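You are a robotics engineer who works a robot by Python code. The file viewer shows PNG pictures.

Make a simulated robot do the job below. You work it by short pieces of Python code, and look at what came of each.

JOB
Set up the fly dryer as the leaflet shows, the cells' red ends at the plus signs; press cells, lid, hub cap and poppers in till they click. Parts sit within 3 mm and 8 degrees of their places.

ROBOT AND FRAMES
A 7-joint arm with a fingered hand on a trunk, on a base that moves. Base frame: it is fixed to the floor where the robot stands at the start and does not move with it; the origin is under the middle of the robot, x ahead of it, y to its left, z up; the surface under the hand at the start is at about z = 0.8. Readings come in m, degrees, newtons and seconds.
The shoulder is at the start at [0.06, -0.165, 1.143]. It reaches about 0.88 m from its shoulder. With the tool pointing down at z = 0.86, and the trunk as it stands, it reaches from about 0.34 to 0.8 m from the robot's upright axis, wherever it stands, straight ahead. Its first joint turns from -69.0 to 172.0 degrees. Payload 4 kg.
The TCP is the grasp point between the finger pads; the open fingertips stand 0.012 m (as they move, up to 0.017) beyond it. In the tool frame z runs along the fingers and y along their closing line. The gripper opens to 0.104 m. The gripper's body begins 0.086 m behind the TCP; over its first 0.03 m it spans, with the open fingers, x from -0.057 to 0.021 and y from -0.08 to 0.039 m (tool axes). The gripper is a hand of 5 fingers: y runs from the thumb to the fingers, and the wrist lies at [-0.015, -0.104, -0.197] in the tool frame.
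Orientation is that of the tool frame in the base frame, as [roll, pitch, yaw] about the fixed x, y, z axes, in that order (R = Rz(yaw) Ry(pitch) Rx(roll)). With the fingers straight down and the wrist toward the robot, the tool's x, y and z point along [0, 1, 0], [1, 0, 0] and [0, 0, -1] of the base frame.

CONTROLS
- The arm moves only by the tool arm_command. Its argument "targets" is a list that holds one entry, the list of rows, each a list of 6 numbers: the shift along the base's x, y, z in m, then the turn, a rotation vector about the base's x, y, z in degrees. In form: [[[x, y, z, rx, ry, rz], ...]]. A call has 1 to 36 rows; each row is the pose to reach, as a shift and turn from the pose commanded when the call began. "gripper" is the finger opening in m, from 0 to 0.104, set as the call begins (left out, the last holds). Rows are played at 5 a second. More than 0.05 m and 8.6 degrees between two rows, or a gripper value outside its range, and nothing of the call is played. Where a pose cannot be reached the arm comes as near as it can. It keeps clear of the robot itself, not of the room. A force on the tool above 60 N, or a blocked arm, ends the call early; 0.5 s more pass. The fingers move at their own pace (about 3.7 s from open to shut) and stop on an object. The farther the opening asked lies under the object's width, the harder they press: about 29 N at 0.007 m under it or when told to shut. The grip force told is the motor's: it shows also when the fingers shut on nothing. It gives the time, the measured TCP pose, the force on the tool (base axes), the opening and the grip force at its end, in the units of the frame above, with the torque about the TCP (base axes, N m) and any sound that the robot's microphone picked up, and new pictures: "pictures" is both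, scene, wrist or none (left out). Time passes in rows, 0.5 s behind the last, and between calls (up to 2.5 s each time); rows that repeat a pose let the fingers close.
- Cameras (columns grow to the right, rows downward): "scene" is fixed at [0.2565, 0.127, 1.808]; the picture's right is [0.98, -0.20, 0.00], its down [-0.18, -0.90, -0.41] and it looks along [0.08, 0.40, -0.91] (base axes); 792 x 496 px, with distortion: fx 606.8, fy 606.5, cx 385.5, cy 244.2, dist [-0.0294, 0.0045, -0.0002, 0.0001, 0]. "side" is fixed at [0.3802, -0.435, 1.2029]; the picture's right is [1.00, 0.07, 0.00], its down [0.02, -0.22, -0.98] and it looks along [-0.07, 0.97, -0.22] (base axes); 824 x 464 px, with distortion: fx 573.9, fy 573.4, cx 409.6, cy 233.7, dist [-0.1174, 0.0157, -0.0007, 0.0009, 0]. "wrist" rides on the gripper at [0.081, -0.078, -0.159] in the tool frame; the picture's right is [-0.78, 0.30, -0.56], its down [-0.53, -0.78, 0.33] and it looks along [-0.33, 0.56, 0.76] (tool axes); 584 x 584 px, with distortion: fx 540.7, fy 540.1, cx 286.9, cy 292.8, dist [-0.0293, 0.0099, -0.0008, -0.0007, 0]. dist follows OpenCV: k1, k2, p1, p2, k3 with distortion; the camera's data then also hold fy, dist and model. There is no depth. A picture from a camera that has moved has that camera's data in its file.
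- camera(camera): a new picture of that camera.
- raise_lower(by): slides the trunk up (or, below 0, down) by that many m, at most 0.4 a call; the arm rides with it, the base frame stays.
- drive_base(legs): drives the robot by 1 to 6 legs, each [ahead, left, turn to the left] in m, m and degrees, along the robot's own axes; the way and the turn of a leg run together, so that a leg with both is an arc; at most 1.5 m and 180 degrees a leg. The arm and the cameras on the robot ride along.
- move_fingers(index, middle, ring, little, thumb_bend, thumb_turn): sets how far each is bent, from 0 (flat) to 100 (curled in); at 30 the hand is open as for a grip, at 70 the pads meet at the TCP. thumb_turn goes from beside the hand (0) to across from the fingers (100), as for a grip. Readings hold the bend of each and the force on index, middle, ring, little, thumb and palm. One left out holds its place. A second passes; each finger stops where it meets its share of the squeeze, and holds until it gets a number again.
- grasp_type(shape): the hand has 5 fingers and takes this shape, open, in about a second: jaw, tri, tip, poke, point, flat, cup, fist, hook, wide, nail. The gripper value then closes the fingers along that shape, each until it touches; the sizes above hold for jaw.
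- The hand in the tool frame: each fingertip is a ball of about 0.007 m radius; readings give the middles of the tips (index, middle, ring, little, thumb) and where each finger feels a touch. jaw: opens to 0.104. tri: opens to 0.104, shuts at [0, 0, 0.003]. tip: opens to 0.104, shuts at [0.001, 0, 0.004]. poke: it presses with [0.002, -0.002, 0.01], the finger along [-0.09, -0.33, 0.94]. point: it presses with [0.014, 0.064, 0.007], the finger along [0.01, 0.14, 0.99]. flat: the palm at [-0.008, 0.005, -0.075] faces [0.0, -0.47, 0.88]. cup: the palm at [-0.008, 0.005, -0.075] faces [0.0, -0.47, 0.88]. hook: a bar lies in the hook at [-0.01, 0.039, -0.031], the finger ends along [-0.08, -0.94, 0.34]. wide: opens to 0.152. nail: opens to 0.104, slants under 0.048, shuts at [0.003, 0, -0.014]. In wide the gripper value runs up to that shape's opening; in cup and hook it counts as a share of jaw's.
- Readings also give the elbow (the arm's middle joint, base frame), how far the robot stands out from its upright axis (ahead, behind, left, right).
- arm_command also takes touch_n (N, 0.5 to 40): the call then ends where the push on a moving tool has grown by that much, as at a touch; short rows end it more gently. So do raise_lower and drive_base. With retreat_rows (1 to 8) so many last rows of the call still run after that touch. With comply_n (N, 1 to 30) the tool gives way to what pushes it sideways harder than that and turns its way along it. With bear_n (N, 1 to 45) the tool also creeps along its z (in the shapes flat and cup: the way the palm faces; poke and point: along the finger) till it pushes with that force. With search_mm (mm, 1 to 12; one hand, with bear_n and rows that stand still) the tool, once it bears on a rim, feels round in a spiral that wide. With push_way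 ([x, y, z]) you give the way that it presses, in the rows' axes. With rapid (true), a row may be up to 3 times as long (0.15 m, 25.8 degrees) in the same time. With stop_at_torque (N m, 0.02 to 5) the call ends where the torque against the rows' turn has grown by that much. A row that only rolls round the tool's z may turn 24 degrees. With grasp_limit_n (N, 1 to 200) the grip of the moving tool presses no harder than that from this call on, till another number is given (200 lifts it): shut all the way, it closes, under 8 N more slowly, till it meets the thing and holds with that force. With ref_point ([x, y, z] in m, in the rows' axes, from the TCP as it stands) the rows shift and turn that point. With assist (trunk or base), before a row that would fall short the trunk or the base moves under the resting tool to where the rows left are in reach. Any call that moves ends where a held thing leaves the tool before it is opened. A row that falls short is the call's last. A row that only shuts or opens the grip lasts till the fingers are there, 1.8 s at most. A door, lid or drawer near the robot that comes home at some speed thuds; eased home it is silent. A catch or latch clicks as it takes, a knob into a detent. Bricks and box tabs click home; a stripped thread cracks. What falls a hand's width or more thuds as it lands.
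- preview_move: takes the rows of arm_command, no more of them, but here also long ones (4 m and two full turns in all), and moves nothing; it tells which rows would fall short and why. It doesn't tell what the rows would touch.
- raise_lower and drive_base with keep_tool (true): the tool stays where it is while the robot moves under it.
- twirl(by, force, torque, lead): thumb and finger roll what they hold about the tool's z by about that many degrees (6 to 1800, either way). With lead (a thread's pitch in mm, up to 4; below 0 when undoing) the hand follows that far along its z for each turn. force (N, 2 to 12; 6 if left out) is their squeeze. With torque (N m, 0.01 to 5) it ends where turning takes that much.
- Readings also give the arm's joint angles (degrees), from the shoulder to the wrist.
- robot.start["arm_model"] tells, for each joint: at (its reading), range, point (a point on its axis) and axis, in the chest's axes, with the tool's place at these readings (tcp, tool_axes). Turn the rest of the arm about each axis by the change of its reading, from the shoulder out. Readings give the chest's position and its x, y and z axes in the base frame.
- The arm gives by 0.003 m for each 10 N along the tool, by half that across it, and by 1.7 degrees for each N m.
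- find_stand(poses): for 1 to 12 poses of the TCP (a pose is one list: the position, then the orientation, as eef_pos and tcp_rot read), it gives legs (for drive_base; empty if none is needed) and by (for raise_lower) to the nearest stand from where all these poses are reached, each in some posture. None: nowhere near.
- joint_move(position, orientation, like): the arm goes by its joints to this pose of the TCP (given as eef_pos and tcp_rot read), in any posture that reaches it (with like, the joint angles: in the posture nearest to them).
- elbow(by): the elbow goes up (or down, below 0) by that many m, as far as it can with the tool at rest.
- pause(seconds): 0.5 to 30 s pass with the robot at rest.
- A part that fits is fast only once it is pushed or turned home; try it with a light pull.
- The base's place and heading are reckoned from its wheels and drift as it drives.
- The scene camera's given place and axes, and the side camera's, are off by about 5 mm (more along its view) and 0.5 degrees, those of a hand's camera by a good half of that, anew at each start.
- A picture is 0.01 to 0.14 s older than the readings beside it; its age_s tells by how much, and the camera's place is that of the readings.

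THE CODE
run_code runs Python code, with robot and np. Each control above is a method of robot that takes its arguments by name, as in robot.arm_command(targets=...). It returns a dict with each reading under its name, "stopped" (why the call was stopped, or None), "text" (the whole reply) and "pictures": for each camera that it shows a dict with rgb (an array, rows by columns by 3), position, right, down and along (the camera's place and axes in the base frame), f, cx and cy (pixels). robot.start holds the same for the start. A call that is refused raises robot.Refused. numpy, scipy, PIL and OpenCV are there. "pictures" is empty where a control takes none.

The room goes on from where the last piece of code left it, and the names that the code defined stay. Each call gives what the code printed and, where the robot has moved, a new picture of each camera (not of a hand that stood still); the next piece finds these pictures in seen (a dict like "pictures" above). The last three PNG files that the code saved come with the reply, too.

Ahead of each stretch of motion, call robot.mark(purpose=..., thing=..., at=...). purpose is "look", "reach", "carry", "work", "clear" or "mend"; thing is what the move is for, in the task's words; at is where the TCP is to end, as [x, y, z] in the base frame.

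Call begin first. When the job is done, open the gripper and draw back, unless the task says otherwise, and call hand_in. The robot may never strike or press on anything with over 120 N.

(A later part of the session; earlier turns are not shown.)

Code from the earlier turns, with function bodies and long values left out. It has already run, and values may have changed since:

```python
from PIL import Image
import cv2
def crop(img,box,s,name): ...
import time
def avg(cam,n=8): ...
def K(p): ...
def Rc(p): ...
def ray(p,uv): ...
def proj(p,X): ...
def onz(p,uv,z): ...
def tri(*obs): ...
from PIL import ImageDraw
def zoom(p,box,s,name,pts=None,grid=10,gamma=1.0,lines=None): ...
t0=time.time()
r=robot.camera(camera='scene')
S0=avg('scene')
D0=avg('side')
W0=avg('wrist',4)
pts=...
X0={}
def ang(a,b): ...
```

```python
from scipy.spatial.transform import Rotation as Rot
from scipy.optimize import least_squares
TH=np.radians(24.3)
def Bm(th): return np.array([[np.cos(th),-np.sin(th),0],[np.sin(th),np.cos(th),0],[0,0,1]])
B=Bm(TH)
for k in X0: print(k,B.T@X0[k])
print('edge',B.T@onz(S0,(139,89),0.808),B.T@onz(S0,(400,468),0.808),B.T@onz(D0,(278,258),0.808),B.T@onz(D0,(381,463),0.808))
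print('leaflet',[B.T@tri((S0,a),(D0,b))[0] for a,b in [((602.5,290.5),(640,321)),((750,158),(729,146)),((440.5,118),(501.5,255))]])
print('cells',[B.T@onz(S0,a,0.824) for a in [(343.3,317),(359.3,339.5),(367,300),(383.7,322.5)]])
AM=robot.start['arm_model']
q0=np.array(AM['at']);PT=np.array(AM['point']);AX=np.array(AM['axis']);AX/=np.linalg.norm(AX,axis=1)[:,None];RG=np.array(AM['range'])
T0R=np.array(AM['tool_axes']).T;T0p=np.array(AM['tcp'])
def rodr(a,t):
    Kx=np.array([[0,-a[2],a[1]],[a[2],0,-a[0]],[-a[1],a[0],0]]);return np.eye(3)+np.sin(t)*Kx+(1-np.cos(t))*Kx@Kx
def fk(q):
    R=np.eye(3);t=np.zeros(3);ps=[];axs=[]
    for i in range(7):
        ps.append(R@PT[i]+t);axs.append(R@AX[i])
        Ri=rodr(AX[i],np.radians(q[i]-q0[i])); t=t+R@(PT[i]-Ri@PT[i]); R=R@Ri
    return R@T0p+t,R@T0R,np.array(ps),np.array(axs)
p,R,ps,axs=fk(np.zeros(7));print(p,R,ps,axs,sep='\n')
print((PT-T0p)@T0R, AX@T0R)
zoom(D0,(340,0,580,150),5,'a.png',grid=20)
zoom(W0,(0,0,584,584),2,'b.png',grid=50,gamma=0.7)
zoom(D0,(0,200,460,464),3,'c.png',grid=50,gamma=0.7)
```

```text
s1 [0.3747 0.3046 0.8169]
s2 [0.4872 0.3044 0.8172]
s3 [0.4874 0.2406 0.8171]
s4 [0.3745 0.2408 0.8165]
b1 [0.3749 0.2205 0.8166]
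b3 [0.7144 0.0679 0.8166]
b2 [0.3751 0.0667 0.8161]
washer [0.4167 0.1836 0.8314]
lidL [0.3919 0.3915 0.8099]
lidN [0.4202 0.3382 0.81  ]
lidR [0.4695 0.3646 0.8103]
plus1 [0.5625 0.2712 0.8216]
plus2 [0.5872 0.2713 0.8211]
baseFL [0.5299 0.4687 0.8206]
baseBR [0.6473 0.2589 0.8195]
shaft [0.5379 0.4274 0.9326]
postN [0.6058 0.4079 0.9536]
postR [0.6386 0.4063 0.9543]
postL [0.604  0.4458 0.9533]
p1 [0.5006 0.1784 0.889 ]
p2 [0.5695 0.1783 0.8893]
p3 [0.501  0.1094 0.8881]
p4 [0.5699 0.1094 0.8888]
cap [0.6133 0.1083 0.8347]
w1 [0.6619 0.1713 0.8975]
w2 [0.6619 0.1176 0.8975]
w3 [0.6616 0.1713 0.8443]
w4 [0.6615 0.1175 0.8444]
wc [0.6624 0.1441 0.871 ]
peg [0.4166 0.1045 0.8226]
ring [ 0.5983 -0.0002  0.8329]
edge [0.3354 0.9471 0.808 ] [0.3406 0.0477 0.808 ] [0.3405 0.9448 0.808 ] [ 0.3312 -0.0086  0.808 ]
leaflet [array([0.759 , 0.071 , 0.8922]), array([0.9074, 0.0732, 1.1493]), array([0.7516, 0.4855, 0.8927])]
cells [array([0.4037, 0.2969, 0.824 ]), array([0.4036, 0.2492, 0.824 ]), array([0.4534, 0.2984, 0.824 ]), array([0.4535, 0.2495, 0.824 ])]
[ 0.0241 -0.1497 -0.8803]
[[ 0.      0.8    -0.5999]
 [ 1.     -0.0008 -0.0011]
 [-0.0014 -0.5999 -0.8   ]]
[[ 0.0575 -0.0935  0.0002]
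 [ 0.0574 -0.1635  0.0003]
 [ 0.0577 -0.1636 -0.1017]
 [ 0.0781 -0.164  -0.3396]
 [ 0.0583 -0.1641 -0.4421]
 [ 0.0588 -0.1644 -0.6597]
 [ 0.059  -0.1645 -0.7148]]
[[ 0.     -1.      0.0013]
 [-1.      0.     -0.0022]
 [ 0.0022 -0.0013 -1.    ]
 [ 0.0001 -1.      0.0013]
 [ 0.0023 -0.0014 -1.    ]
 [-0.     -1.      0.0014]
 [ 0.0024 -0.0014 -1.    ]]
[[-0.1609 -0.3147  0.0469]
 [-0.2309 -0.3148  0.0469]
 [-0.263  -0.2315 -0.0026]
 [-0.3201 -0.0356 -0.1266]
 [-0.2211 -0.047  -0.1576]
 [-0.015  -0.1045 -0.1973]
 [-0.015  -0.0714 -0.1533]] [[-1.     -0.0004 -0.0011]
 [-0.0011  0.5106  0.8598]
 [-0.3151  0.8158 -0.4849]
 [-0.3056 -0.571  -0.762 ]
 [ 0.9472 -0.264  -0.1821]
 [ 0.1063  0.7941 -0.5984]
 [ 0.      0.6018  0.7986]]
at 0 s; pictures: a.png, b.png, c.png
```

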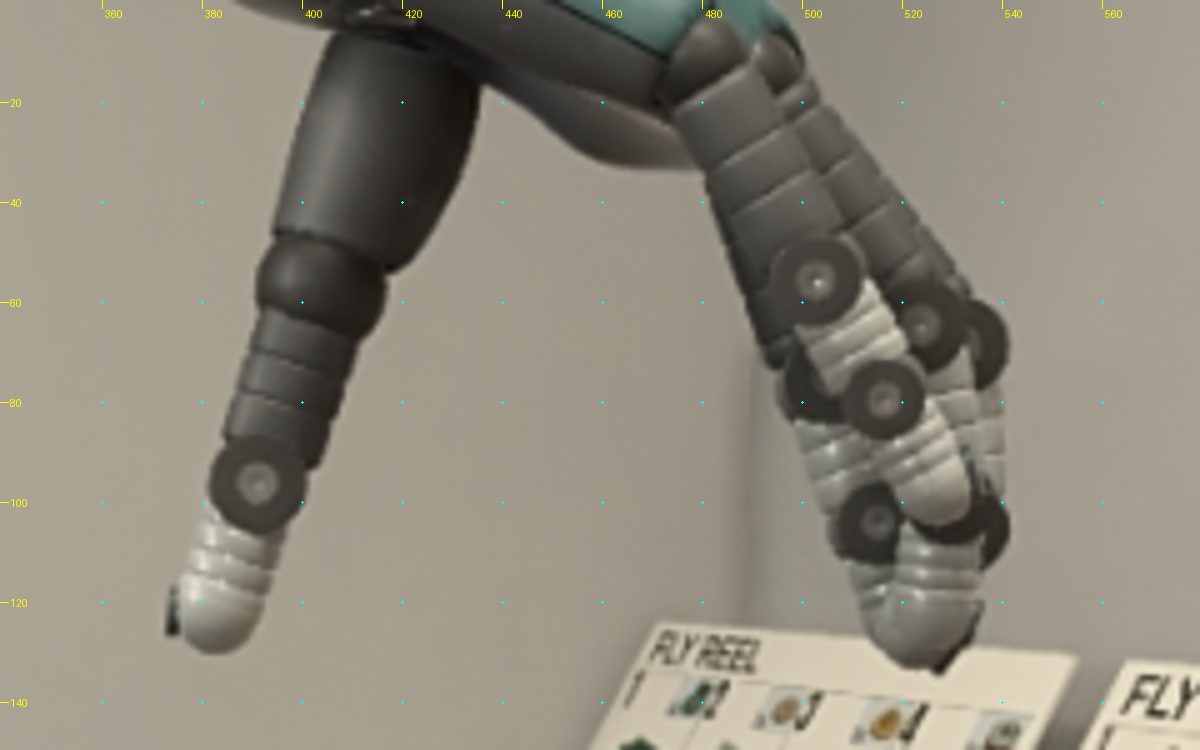

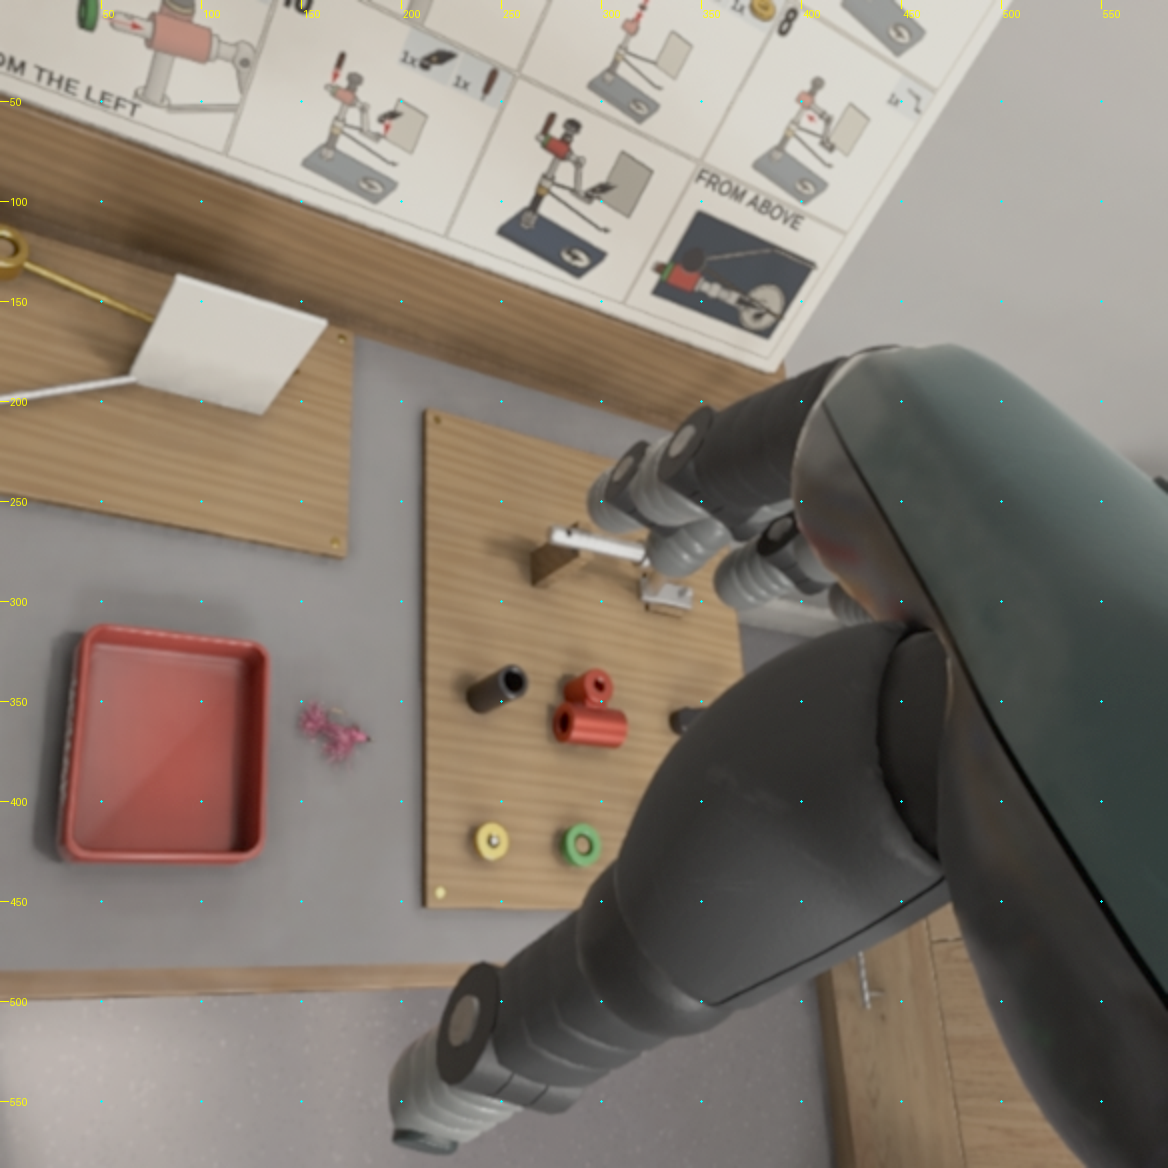

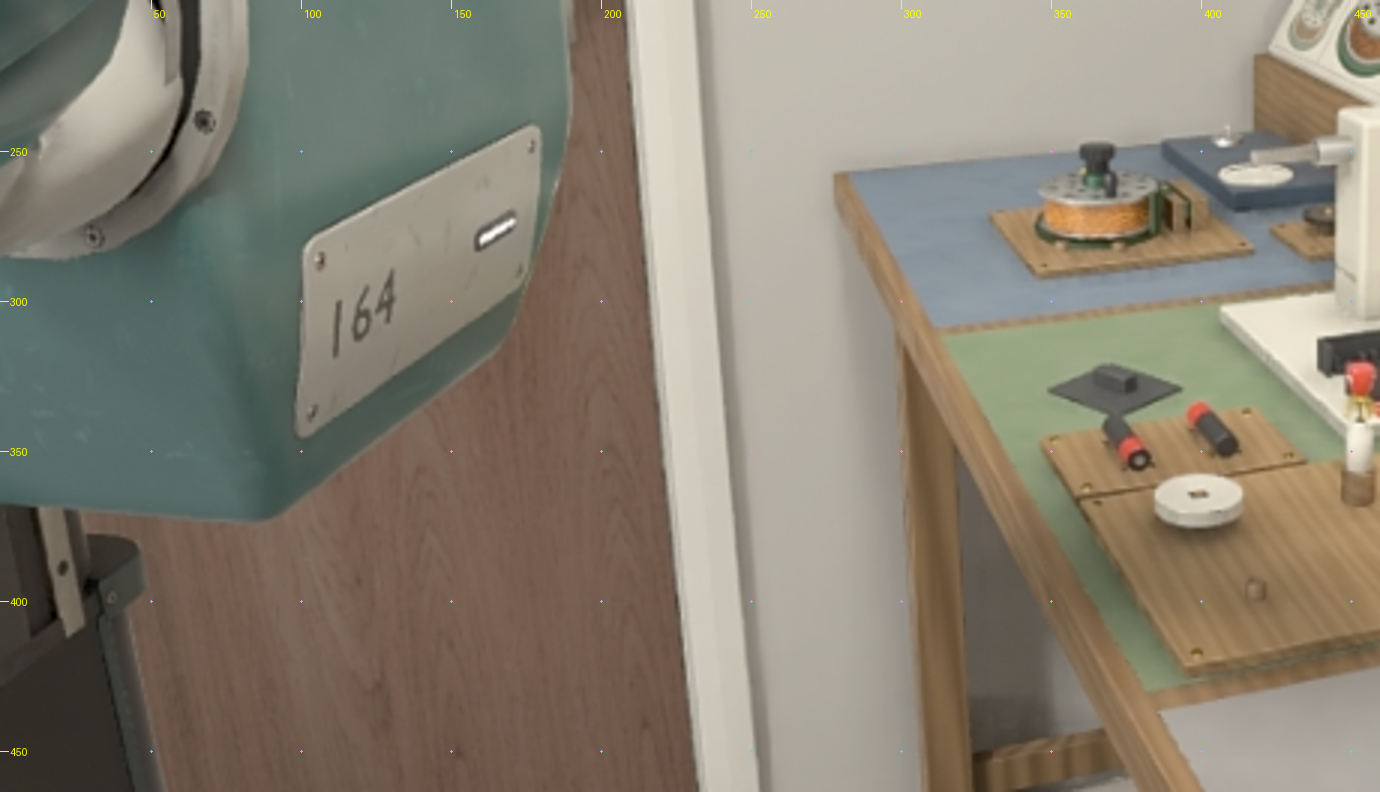

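```python
U=np.array([1.,0,0]);V=np.array([0,1.,0]);Z=np.array([0,0,1.])
def Rzy(z,y):
    z=np.array(z,float);z/=np.linalg.norm(z);y=np.array(y,float);y=y-z*(y@z);y/=np.linalg.norm(y);return np.array([np.cross(y,z),y,z]).T
def Rdown(a): a=np.radians(a);return Rzy(-Z,[np.cos(a),np.sin(a),0])   # a: azimuth of tool y from +u
def Rhor(b): b=np.radians(b);return Rzy(U,[0,-np.cos(b),-np.sin(b)])    # b=0: x up ; b=90: y down
SH=np.array([0.0575,-0.1635,0.0002]);WR=np.array([-0.015,-0.1045,-0.1973])
def swivel(ps):
    a=ps[5]-SH;a/=np.linalg.norm(a);e=ps[3]-SH;e-=a*(e@a);d=-Z+a*a[2];d/=np.linalg.norm(d);r=np.cross(d,a)
    return np.degrees(np.arctan2(e@r,e@d))  # 0 down, 90 out to the right
def ik(p,R,qs,sw):
    def f(q):
        pp,RR,ps,_=fk(q);return np.r_[(pp-p)*10,Rot.from_matrix(RR@R.T).as_rotvec(),np.radians(swivel(ps)-sw)*0.5]
    s=least_squares(f,qs,method='lm');return s.x,s.cost
print(swivel(fk(q0)[2]))
seq=[('A',[.404,.273,.826],Rdown(0)),('B',[.587,.31,.84],Rdown(0)),('mid',[.5,.29,.9],Rdown(-90)),('C',[.4535,.274,.826],Rdown(-180)),('mid',[.5,.29,.9],Rdown(-90)),('B',[.563,.31,.84],Rdown(0)),
('mid+',[.5,.29,.9],Rdown(90)),('C+',[.4535,.274,.826],Rdown(180)),('mid+',[.5,.29,.9],Rdown(90)),('lid',[.43,.378,.82],Rdown(28)),('wash',[.417,.184,.83],Rdown(0)),('I0',[.53,.427,.93],Rhor(0)),('I45',[.53,.427,.93],Rhor(45)),('I90',[.53,.427,.93],Rhor(90)),('I0',[.53,.427,.93],Rhor(0)),('wheel',[.673,.144,.91],Rdown(0)),('cap',[.613,.108,.83],Rdown(0)),('cap-90',[.613,.108,.83],Rdown(-90))]
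def test(ub,vb,hd,hz,sw):
    print('stand',ub,vb,hd,hz,sw);C=Bm(np.radians(hd));q=q0.copy();pp,RR=fk(q)[:2];s0=swivel(fk(q)[2])
    for n,p,R in seq:
        p=C.T@(np.array(p)-[ub,vb,hz]);R=C.T@R;rv=Rot.from_matrix(R@RR.T).as_rotvec()
        for t in (.25,.5,.75,1):
            q,c=ik(pp+(p-pp)*t,Rot.from_rotvec(rv*t).as_matrix()@RR,q,s0+(sw-s0)*t)
        pp,RR,s0=p,R,sw
        print('  %-7s'%n,np.round(q),'elbow',np.round(C@fk(q)[2][3]+[ub,vb,hz],2),'X' if c>1e-6 else '', 'LIM' if ((q<RG[:,0])|(q>RG[:,1])).any() else '')
test(0,.36,0,1.143,60)
test(0,.36,0,1.25,60)
```

```text
101.4968887641301
stand 0 0.36 0 1.143 60
  A       [ 32.  46. -56. 137.  19. -95.  67.] elbow [ 0.2  -0.03  0.94]  
  B       [ 53.  31. -59. 101.  29. -84.  56.] elbow [0.3  0.04 0.97]  
  mid     [  63.   17.  -64.   96.   45. -142.  146.] elbow [0.36 0.12 1.  ]  LIM
  C       [  57.   25.  -60.   82.   90. -122.  239.] elbow [0.33 0.07 0.98]  LIM
  mid     [  63.   17.  -64.   96.   45. -142.  146.] elbow [0.36 0.12 1.  ]  LIM
  B       [ 51.  32. -59. 107.  28. -86.  58.] elbow [0.29 0.03 0.96]  
  mid+    [ 55.  41. -48.  99.  91. -82. -43.] elbow [ 0.28 -0.01  1.  ]  
  C+      [  57.   25.  -60.   82.   90. -122. -121.] elbow [0.33 0.07 0.98]  LIM
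  mid+    [ 55.  41. -48.  99.  91. -82. -43.] elbow [ 0.28 -0.01  1.  ]  
  lid     [ 44.  35. -66. 126.  29. -81.  48.] elbow [0.26 0.02 0.94]  
  wash    [ 11.  53. -27. 137.  27. -85.  50.] elbow [ 0.12 -0.07  0.94]  
  I0      [  50.    1.  -90.   91.  -40. -127.  179.] elbow [0.32 0.21 0.92]  LIM
  I45     [  55.    4.  -84.  103.  -11. -123.  223.] elbow [0.34 0.19 0.95]  LIM
  I90     [  55.   14.  -77.  116.    5. -102.  259.] elbow [0.33 0.13 0.96]  LIM
  I0      [  50.    1.  -90.   91.  -40. -127.  179.] elbow [0.32 0.21 0.92]  LIM
  wheel   [ 60.  41. -48.  84.  46. -75.  31.] elbow [ 0.3  -0.01  1.02]  
  cap     [ 40.  47. -38.  95.  41. -70.  30.] elbow [ 0.22 -0.05  0.97]  
  cap-90  [  59.   29.  -56.   73.   25. -116.  114.] elbow [0.32 0.05 0.99]  LIM
stand 0 0.36 0 1.25 60
  A       [ 22.  45. -61. 126.   6. -79.  69.] elbow [ 0.16 -0.03  1.02]  
  B       [ 44.  29. -63.  92.  20. -71.  58.] elbow [0.28 0.05 1.04]  
  mid     [  55.   17.  -69.   90.   36. -130.  146.] elbow [0.33 0.11 1.07]  LIM
  C       [  50.   22.  -62.   72.   79. -114.  227.] elbow [0.31 0.09 1.05]  LIM
  mid     [  55.   17.  -69.   90.   36. -130.  146.] elbow [0.33 0.11 1.07]  LIM
  B       [ 42.  31. -63.  98.  19. -73.  60.] elbow [0.27 0.04 1.03]  
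  mid+    [ 44.  39. -49.  93.  85. -75. -52.] elbow [ 0.26 -0.    1.06]  
  C+      [  50.   22.  -62.   72.   79. -114. -133.] elbow [0.31 0.09 1.05]  
  mid+    [ 44.  39. -49.  93.  85. -75. -52.] elbow [ 0.26 -0.    1.06]  
  lid     [ 35.  35. -71. 115.  17. -66.  48.] elbow [0.23 0.02 1.02]  
  wash    [  1.  49. -32. 125.  13. -69.  50.] elbow [ 0.08 -0.05  1.02]  
  I0      [  43.   -2.  -95.   75.  -37. -121.  195.] elbow [0.29 0.23 1.  ]  LIM
  I45     [  47.    4.  -91.   91.  -14. -113.  233.] elbow [0.31 0.19 1.02]  LIM
  I90     [ 47.  16. -85. 106.  -4. -90. 265.] elbow [0.3  0.12 1.03]  LIM
  I0      [  43.   -2.  -95.   75.  -37. -121.  195.] elbow [0.29 0.23 1.  ]  LIM
  wheel   [ 50.  38. -48.  79.  39. -64.  30.] elbow [ 0.28 -0.    1.08]  
  cap     [ 32.  42. -39.  85.  34. -57.  29.] elbow [ 0.21 -0.02  1.04]  
  cap-90  [  52.   24.  -57.   63.   21. -104.  117.] elbow [0.31 0.07 1.06]
at 0 s; pictures: none, as the robot has not moved
```

```python
seq=[('A',[.404,.273,.826],Rdown(0)),('B',[.587,.31,.84],Rdown(0)),
('mid+',[.5,.29,.9],Rdown(90)),('C+',[.4535,.274,.826],Rdown(180)),('mid+',[.5,.29,.9],Rdown(90)),('lid',[.43,.378,.82],Rdown(28)),('wash',[.417,.184,.83],Rdown(0)),('I0',[.5,.427,.93],Rhor(0)),('I30',[.58,.427,.93],Rhor(30)),('I0',[.5,.427,.93],Rhor(0)),('wheel',[.673,.144,.91],Rdown(0)),('cap',[.613,.108,.83],Rdown(0)),('cap90',[.613,.108,.83],Rdown(90)),('I135',[.53,.427,.93],Rhor(135)),('I90',[.53,.427,.93],Rhor(90)),('I45',[.53,.427,.93],Rhor(45))]
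test(-.08,.36,0,1.25,60)
test(-.08,.45,0,1.25,45)
test(-.05,.45,-15,1.3,45)
test(-.1,.3,15,1.25,45)
```

```text
stand -0.08 0.36 0 1.25 60
  A       [ 29.  40. -59. 113.  13. -75.  62.] elbow [ 0.12 -0.01  1.02]  
  B       [ 52.  21. -63.  72.  26. -63.  50.] elbow [0.24 0.09 1.06]  
  mid+    [ 55.  30. -54.  72.  89. -76. -63.] elbow [0.23 0.04 1.09]  
  C+      [  59.   10.  -63.   42.   73. -113. -150.] elbow [0.27 0.16 1.09]  
  mid+    [ 55.  30. -54.  72.  89. -76. -63.] elbow [0.23 0.04 1.09]  
  lid     [ 40.  30. -67. 101.  26. -61.  39.] elbow [0.18 0.04 1.02]  
  wash    [ 18.  46. -40. 112.  20. -67.  47.] elbow [ 0.07 -0.04  1.02]  
  I0      [  45.   -4.  -91.   66.  -37. -112.  196.] elbow [0.21 0.24 1.01]  LIM
  I30     [ 51.  -5. -82.  60. -20. -95. 217.] elbow [0.24 0.25 1.04]  LIM
  I0      [  45.   -4.  -91.   66.  -37. -112.  196.] elbow [0.21 0.24 1.01]  LIM
  wheel   [ 62.  27. -54.  52.  45. -55.  20.] elbow [0.26 0.06 1.12]  
  cap     [ 47.  34. -48.  62.  41. -51.  22.] elbow [0.2  0.02 1.06]  
  cap90   [  68.   18.  -45.    7.   86.  -73. -112.] elbow [0.29 0.11 1.14] X 
  I135    [  37.  -27.  -14.    7. -155.  -72.   11.] elbow [0.17 0.35 1.02] X LIM
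  I90     [ 53. -39.  -7.   7. -83. -82. -90.] elbow [0.2  0.41 1.11] X LIM
  I45     [  49.  -38.   -9.    7.  -93.  -90. -119.] elbow [0.19 0.41 1.09] X LIM
stand -0.08 0.45 0 1.25 45
  A       [  7.  36. -24. 114.  16. -71.  35.] elbow [0.03 0.09 0.97]  
  B       [ 40.  24. -40.  75.  23. -63.  31.] elbow [0.19 0.16 1.02]  
  mid+    [ 46.  31. -32.  69.  79. -90. -73.] elbow [0.2  0.12 1.06]  
  C+      [  52.   15.  -43.   46.   53. -121. -160.] elbow [0.25 0.21 1.06]  LIM
  mid+    [ 46.  31. -32.  69.  79. -90. -73.] elbow [0.2  0.12 1.06]  
  lid     [ 20.  31. -38. 104.  29. -64.  13.] elbow [0.09 0.12 0.98]  
  wash    [  2.  37.  -8. 108.  26. -67.  19.] elbow [0.01 0.08 0.98]  
  I0      [  32.   10.  -73.   81.  -55. -102.  186.] elbow [0.16 0.25 0.97]  LIM
  I30     [ 39.   7. -65.  75. -35. -90. 206.] elbow [0.2  0.26 0.99]  LIM
  I0      [  32.   10.  -73.   81.  -55. -102.  186.] elbow [0.16 0.25 0.97]  LIM
  wheel   [ 59.  28. -35.  43.  43. -56.   1.] elbow [0.25 0.14 1.11]  
  cap     [ 43.  32. -27.  53.  42. -52.  -1.] elbow [0.19 0.11 1.05]  
  cap90   [  67.   23.  -26.    7.   68.  -72. -119.] elbow [0.27 0.16 1.14] X 
  I135    [ 23.  29. -46. 105.   8. -40. -97.] elbow [0.11 0.14 0.98]  
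  I90     [  32.   21.  -57.  103.   -6.  -74. -119.] elbow [0.16 0.18 0.98]  
  I45     [  35.   13.  -66.   91.  -28.  -94. -145.] elbow [0.18 0.23 0.98]  
stand -0.05 0.45 -15 1.3 45
  A       [ 17.  30. -46. 104.  12. -63.  36.] elbow [0.02 0.1  1.02]  
  B       [ 44.  10. -54.  63.  21. -55.  30.] elbow [0.19 0.17 1.06]  
  mid+    [ 50.  15. -45.  59.  78. -85. -79.] elbow [0.2  0.13 1.1 ]  
  C+      [  58.   -7.  -53.   21.   48. -109. -171.] elbow [0.26 0.25 1.13]  
  mid+    [ 50.  15. -45.  59.  78. -85. -79.] elbow [0.2  0.13 1.1 ]  
  lid     [ 27.  22. -56.  95.  27. -56.  12.] elbow [0.09 0.13 1.02]  
  wash    [ 14.  32. -31. 100.  23. -59.  19.] elbow [0.   0.09 1.02]  
  I0      [ 32.  -3. -86.  67. -55. -98. 195.] elbow [0.15 0.27 1.01]  LIM
  I30     [ 38.  -8. -78.  61. -37. -83. 213.] elbow [0.18 0.28 1.04]  LIM
  I0      [ 32.  -3. -86.  67. -55. -98. 195.] elbow [0.15 0.27 1.01]  LIM
  wheel   [ 64.   8. -45.  26.  47. -46.  -6.] elbow [0.26 0.17 1.16]  
  cap     [ 51.  16. -41.  38.  45. -42.  -7.] elbow [0.2  0.13 1.1 ]  
  cap90   [  64.    8.  -34.    7.   70.  -62. -121.] elbow [0.26 0.16 1.17] X 
  I135    [ 29.  19. -63.  95.   4. -32. -94.] elbow [0.1  0.14 1.02]  
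  I90     [  35.   11.  -72.   93.  -10.  -66. -116.] elbow [0.14 0.18 1.03]  
  I45     [  36.    0.  -80.   79.  -30.  -87. -139.] elbow [0.16 0.24 1.03]  
stand -0.1 0.3 15 1.25 45
  A       [ 12.  35. -34. 115.   5. -81.  56.] elbow [ 0.12 -0.    0.97]  
  B       [ 40.  24. -40.  75.  15. -69.  46.] elbow [0.24 0.09 1.02]  
  mid+    [ 40.  33. -28.  77.  75. -83. -57.] elbow [0.24 0.04 1.04]  
  C+      [  51.   18.  -41.   48.   62. -118. -145.] elbow [0.28 0.14 1.06]  LIM
  mid+    [ 40.  33. -28.  77.  75. -83. -57.] elbow [0.24 0.04 1.04]  
  lid     [ 25.  29. -44. 102.  18. -68.  34.] elbow [0.17 0.05 0.98]  
  wash    [ -0.  36. -14. 116.  12. -74.  42.] elbow [ 0.07 -0.03  0.97]  
  I0      [  38.   -1.  -70.   61.  -50. -110.  191.] elbow [0.2  0.24 0.99]  LIM
  I30     [ 45.  -2. -62.  56. -33. -95. 213.] elbow [0.23 0.25 1.02]  LIM
  I0      [  38.   -1.  -70.   61.  -50. -110.  191.] elbow [0.2  0.24 0.99]  LIM
  wheel   [ 48.  34. -28.  61.  31. -64.  21.] elbow [0.26 0.04 1.07]  
  cap     [ 30.  36. -19.  71.  28. -59.  21.] elbow [0.2  0.01 1.02]  
  cap90   [  65.   28.  -23.    7.   71.  -79. -110.] elbow [0.31 0.08 1.14] X 
  I135    [  44.  -24.  -19.    7. -119.  -73.   -7.] elbow [0.18 0.35 1.04] X LIM
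  I90     [ 58. -30.  -4.   7. -77. -84. -88.] elbow [0.21 0.39 1.11] X LIM
  I45     [  54.  -29.   -8.    7.  -84.  -92. -120.] elbow [0.2  0.38 1.09] X LIM
at 0 s; pictures: none, as the robot has not moved
```

```python
LOG=[]
def keep(r,show=True):
    global ST
    ST=r; LOG.append({k:v for k,v in r.items() if k!='pictures'})
    if show: print(r['text'])
    return r
tgt=(B@[-0.02,0.40,0])[:2]
leg=Bm(-TH/2)[:2,:2]@tgt/np.sinc(TH/2/np.pi);print(leg)
robot.mark(purpose='reach',thing='first cell',at=(B@[0.404,0.273,0.826]).tolist())
keep(robot.drive_base(legs=[[float(leg[0]),float(leg[1]),24.3]]))
keep(robot.raise_lower(by=0.125,keep_tool=True))
```

```text
[-0.1045  0.3897]
t: 3.0
eef_pos: [0.1293, 0.5728, 1.1906]
tcp_rot: [-179.9, -0.3, 114.7]
contact_force: [0.1, 0.8, 0.2]
torque: [0.01, -0.01, 0.02]
finger_gap: 0.1037
grasp_force: 0.1
shape: jaw
bend: [30.0, 30.0, 30.0, 30.0, 30.0, 97.0]
finger forces: [0.0, 0.0, 0.0, 0.0, 0.0, 0.1]
fingertips: [[0.0064, 0.0578, 0.0029], [-0.0114, 0.0595, 0.004], [-0.0276, 0.0591, 0.0001], [-0.0433, 0.0573, -0.0186], [0.0002, -0.059, 0.0018]]
joint angles: [120.7, 18.4, -71.2, 115.1, 91.7, -107.7, 96.1]
elbow: [0.2297, 0.2626, 1.318]
trunk travel left (down, up): [-0.638, 0.272]
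robot x, y, heading: [-0.1886, 0.3554, 24.9]
stands out: [0.454, 0.24, 0.24, 0.322]
chest position: [-0.1833, 0.3551, 1.1434]
chest axes: [[0.9083, 0.4182, -0.0021], [-0.4182, 0.9083, 0.0011], [0.0023, -0.0001, 1.0]]
t: 5.4
eef_pos: [0.1291, 0.5733, 1.1882]
tcp_rot: [-179.9, -0.3, 114.7]
contact_force: [0.8, -0.5, 0.2]
torque: [0.02, -0.02, 0.03]
finger_gap: 0.1037
grasp_force: 0.1
shape: jaw
bend: [30.0, 30.0, 30.0, 30.0, 30.0, 97.0]
finger forces: [0.0, 0.0, 0.0, 0.1, 0.1, 0.0]
fingertips: [[0.0064, 0.0578, 0.0029], [-0.0114, 0.0595, 0.004], [-0.0276, 0.0591, 0.0001], [-0.0433, 0.0573, -0.0186], [0.0002, -0.059, 0.0018]]
joint angles: [110.3, 18.6, -82.0, 128.3, 78.9, -101.6, 107.5]
elbow: [0.2524, 0.2771, 1.3861]
trunk travel left (down, up): [-0.763, 0.147]
robot x, y, heading: [-0.1888, 0.3556, 24.9]
stands out: [0.454, 0.24, 0.24, 0.323]
chest position: [-0.1835, 0.3556, 1.2682]
chest axes: [[0.9083, 0.4183, -0.0023], [-0.4183, 0.9083, 0.0013], [0.0026, -0.0002, 1.0]]
at 5 s; pictures: scene, wrist, side
```

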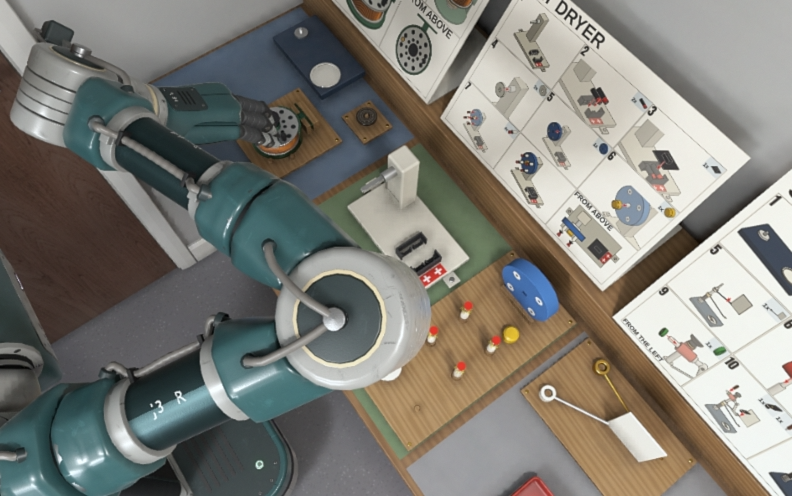

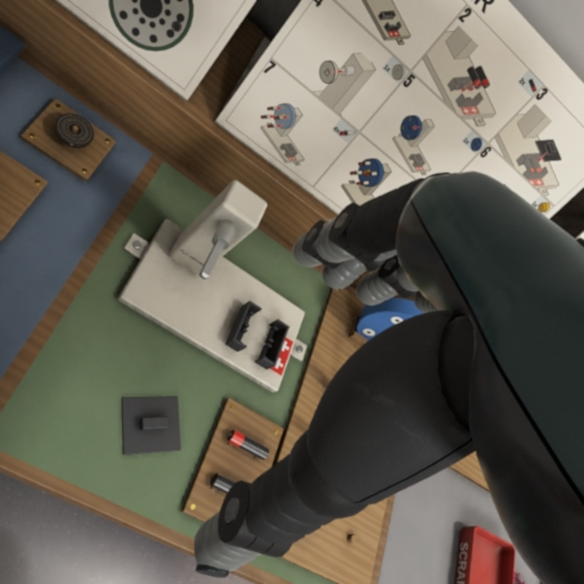

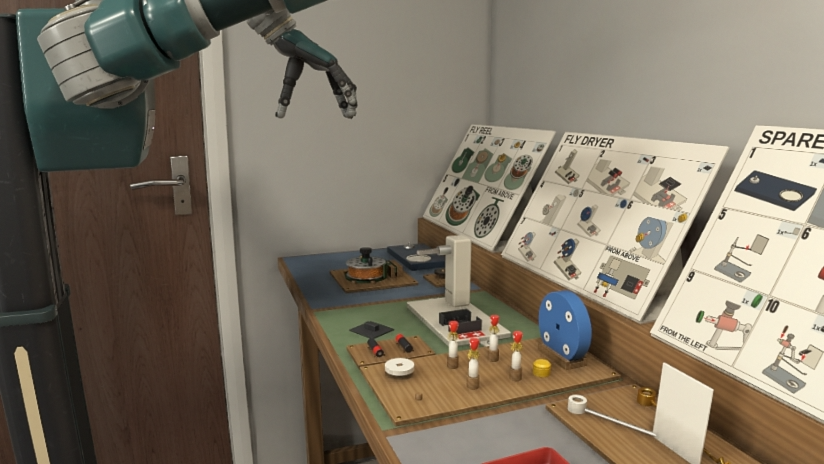

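```python
VIEWS={}
def pose(r=None):
    r=r or ST
    return np.array(r['eef_pos'],float),Rot.from_euler('xyz',r['tcp_rot'],degrees=True).as_matrix()
def snap(name,n=4,cams=('wrist',)):
    out={}
    for c in cams:
        p=avg(c,n);p['tcp'],p['R']=pose();p['tips']=np.array(ST['fingertips']);p['cam']=c
        VIEWS[name+'_'+c]=p;out[c]=p
    return out[cams[0]]
print(repr(ST['eef_pos']),repr(ST['tcp_rot']))
W1=snap('v1',6,('wrist','side','scene'))
print([float(x) for x in W1['position']],[float(x) for x in W1['right']])
zoom(W1,(210,0,584,230),3.6,'a.png',grid=0)
zoom(W1,(100,160,320,400),5,'b.png',grid=20,pts=proj(W1,list(X0.values())))
zoom(W1,(100,370,400,584),4.5,'c.png',grid=20,pts=proj(W1,list(X0.values())+list(W1['tcp']+W1['tips']@W1['R'].T)))
```

```text
[0.1291, 0.5733, 1.1882] [-179.9, -0.3, 114.7]
[0.0242, 0.614, 1.3483] [0.595, -0.5833, 0.5528]
at 5 s; pictures: a.png, b.png, c.png
```

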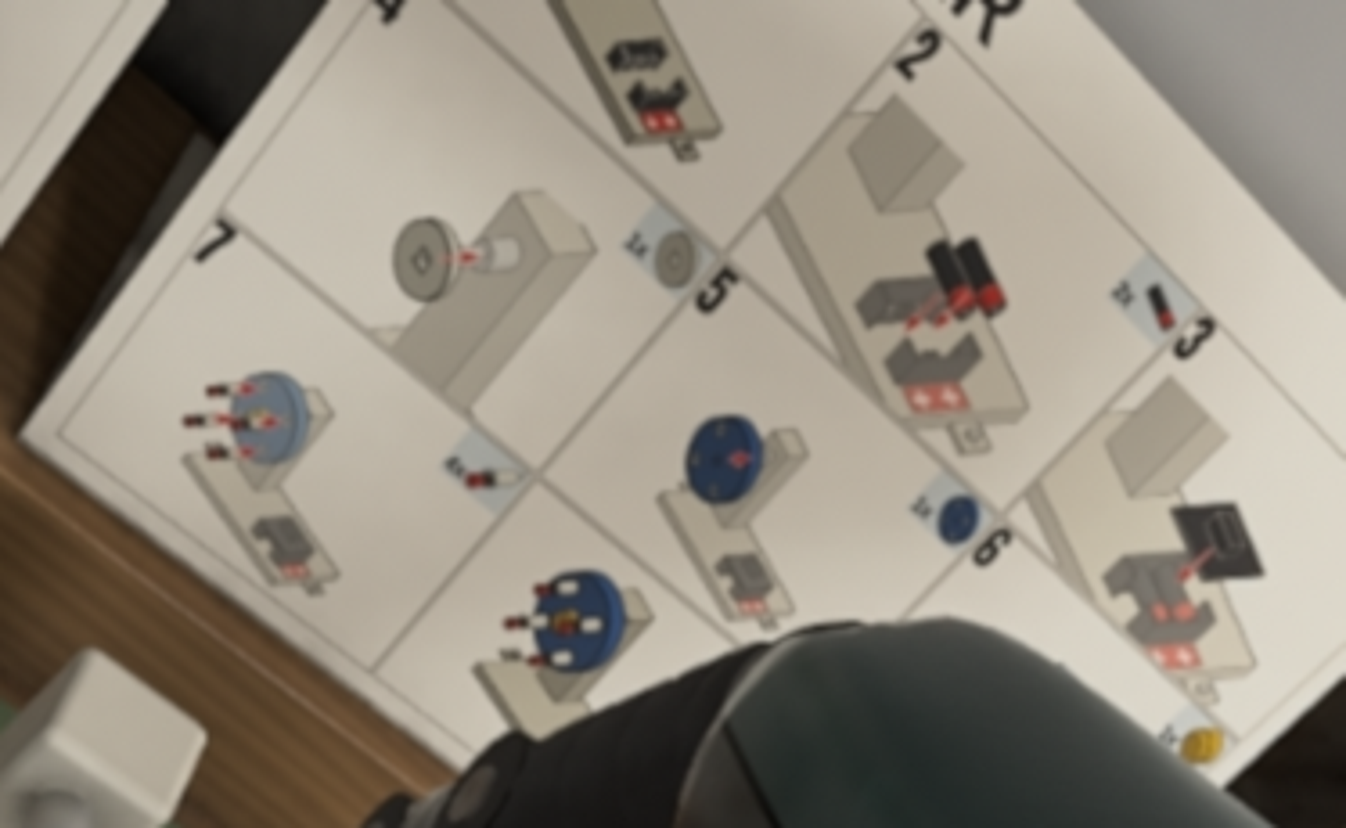

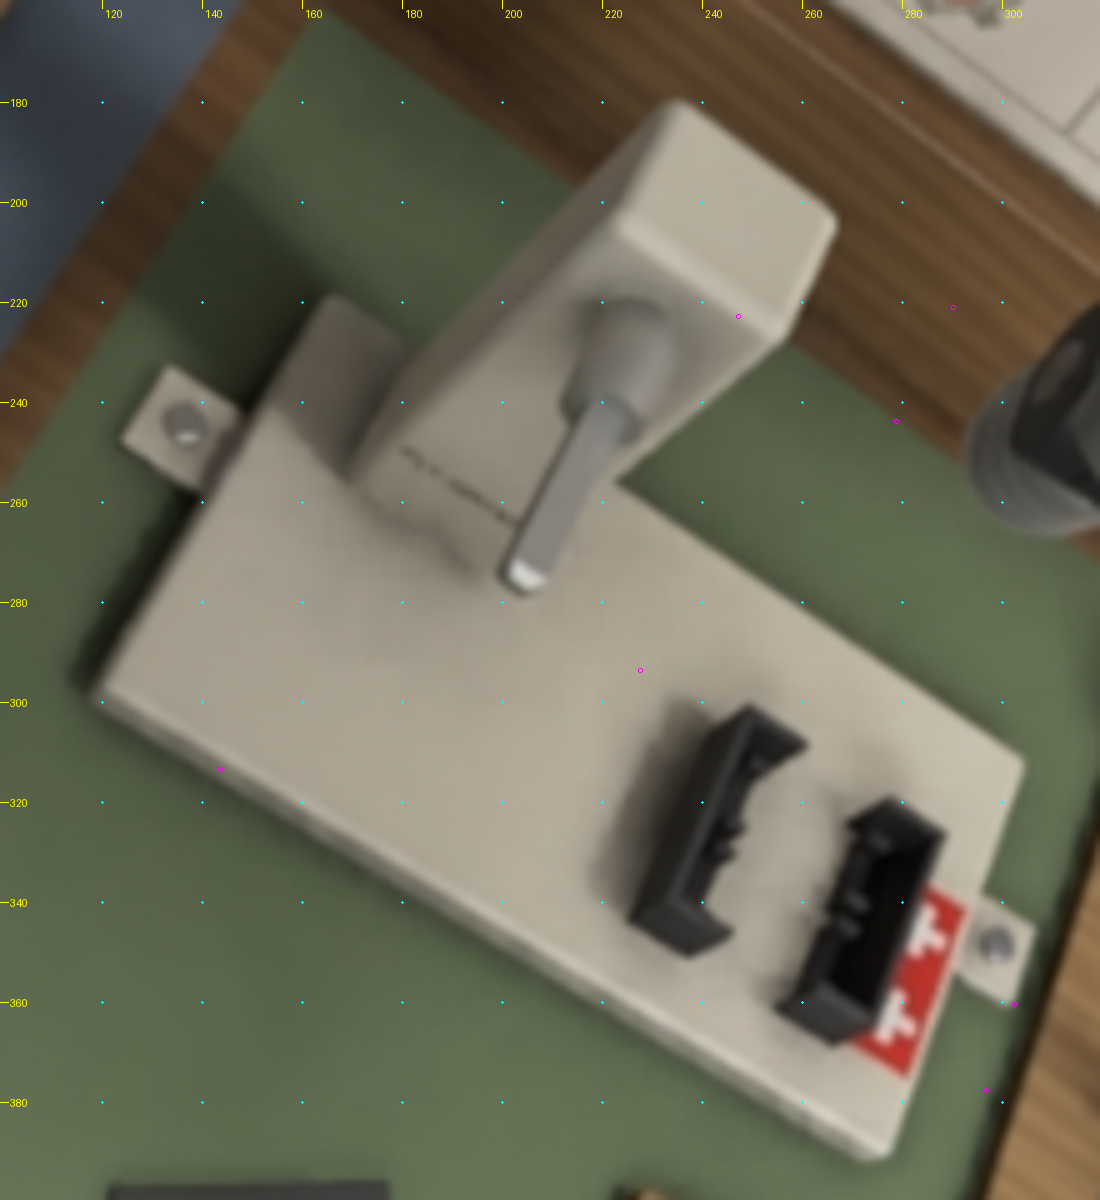

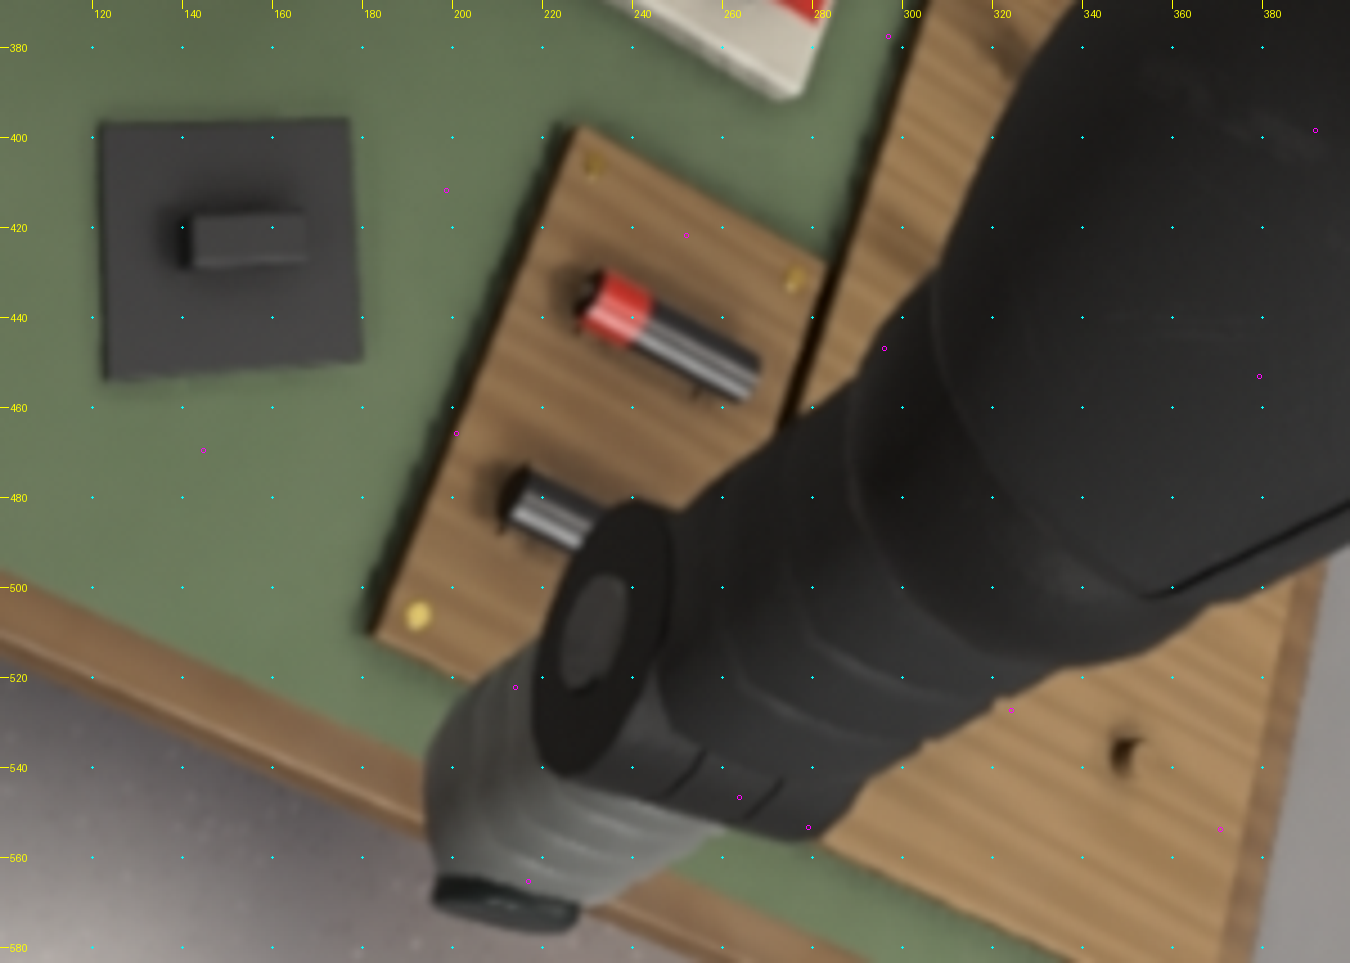

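```python
VIEWS['S']=dict(S0,cam='scene');VIEWS['D']=dict(D0,cam='side')
OBS={}  # (view,name)->(uv,sigma)
def ob(view,d,s=0.6):
    for k,uv in d.items(): OBS[(view,k)]=(np.array(uv,float),s)
for k,(a,b) in pts.items():
    if k in('peg','ring','b2','lidN'): continue
    s=1.0 if k.startswith(('post','base','shaft','cap')) else 0.4
    ob('S',{k:a},s);ob('D',{k:b},s)
ob('S',{'lidF':(321.8,255),'tabR':(451.4,278.8)},0.5)
ob('v1_wrist',{'s1':(192.4,506.2),'s2':(231.4,406),'s3':(276.3,431.6),'lidL':(122.5,454),'lidF':(121.3,396.6),'lidR':(177.2,395.4),'plus1':(277.8,363),'plus2':(284.7,345.5),'tabR':(299,348.4)})
ob('v1_wrist',{'baseFL':(118,297.5),'baseBR':(304.5,311.5),'shaft':(204.3,275.8),'postL':(223,205),'postN':(256,226.5),'postR':(267.3,203)},1.5)
# nominal mount from the pictures' own data
def mount(p): return p['R'].T@(np.array(p['position'])-p['tcp']),(Rc(p)@p['R'])
print(mount(W1))
for k in ['s1','s2','s3','lidL','lidR','plus1','plus2','baseFL','baseBR','shaft','postN']:
    print(k,B.T@(onz(W1,OBS[('v1_wrist',k)][0],X0[k][2])-X0[k]))
tipsW=W1['tcp']+W1['tips']@W1['R'].T
zoom(VIEWS['v1_side'],(240,0,380,130),8,'a.png',pts=proj(D0,tipsW))
zoom(VIEWS['v1_scene'],(150,60,300,170),8,'b.png',pts=proj(S0,tipsW))
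zoom(W1,(180,160,440,584),3,'c.png',grid=20,gamma=0.6,pts=proj(W1,tipsW))
```

```text
(array([ 0.0816, -0.0786, -0.1595]), array([[-0.7757,  0.2958, -0.5574],
       [-0.5349, -0.777 ,  0.3318],
       [-0.335 ,  0.5555,  0.761 ]]))
s1 [0.0048 0.0285 0.    ]
s2 [0.0039 0.0303 0.    ]
s3 [0.0042 0.0308 0.    ]
lidL [0.0038 0.027  0.    ]
lidR [0.0043 0.0294 0.    ]
plus1 [0.0031 0.0307 0.    ]
plus2 [0.0043 0.0297 0.    ]
baseFL [0.0003 0.0311 0.    ]
baseBR [0.0042 0.0316 0.    ]
shaft [0.0022 0.0272 0.    ]
postN [0.0008 0.0284 0.    ]
at 5 s; pictures: a.png, b.png, c.png
```

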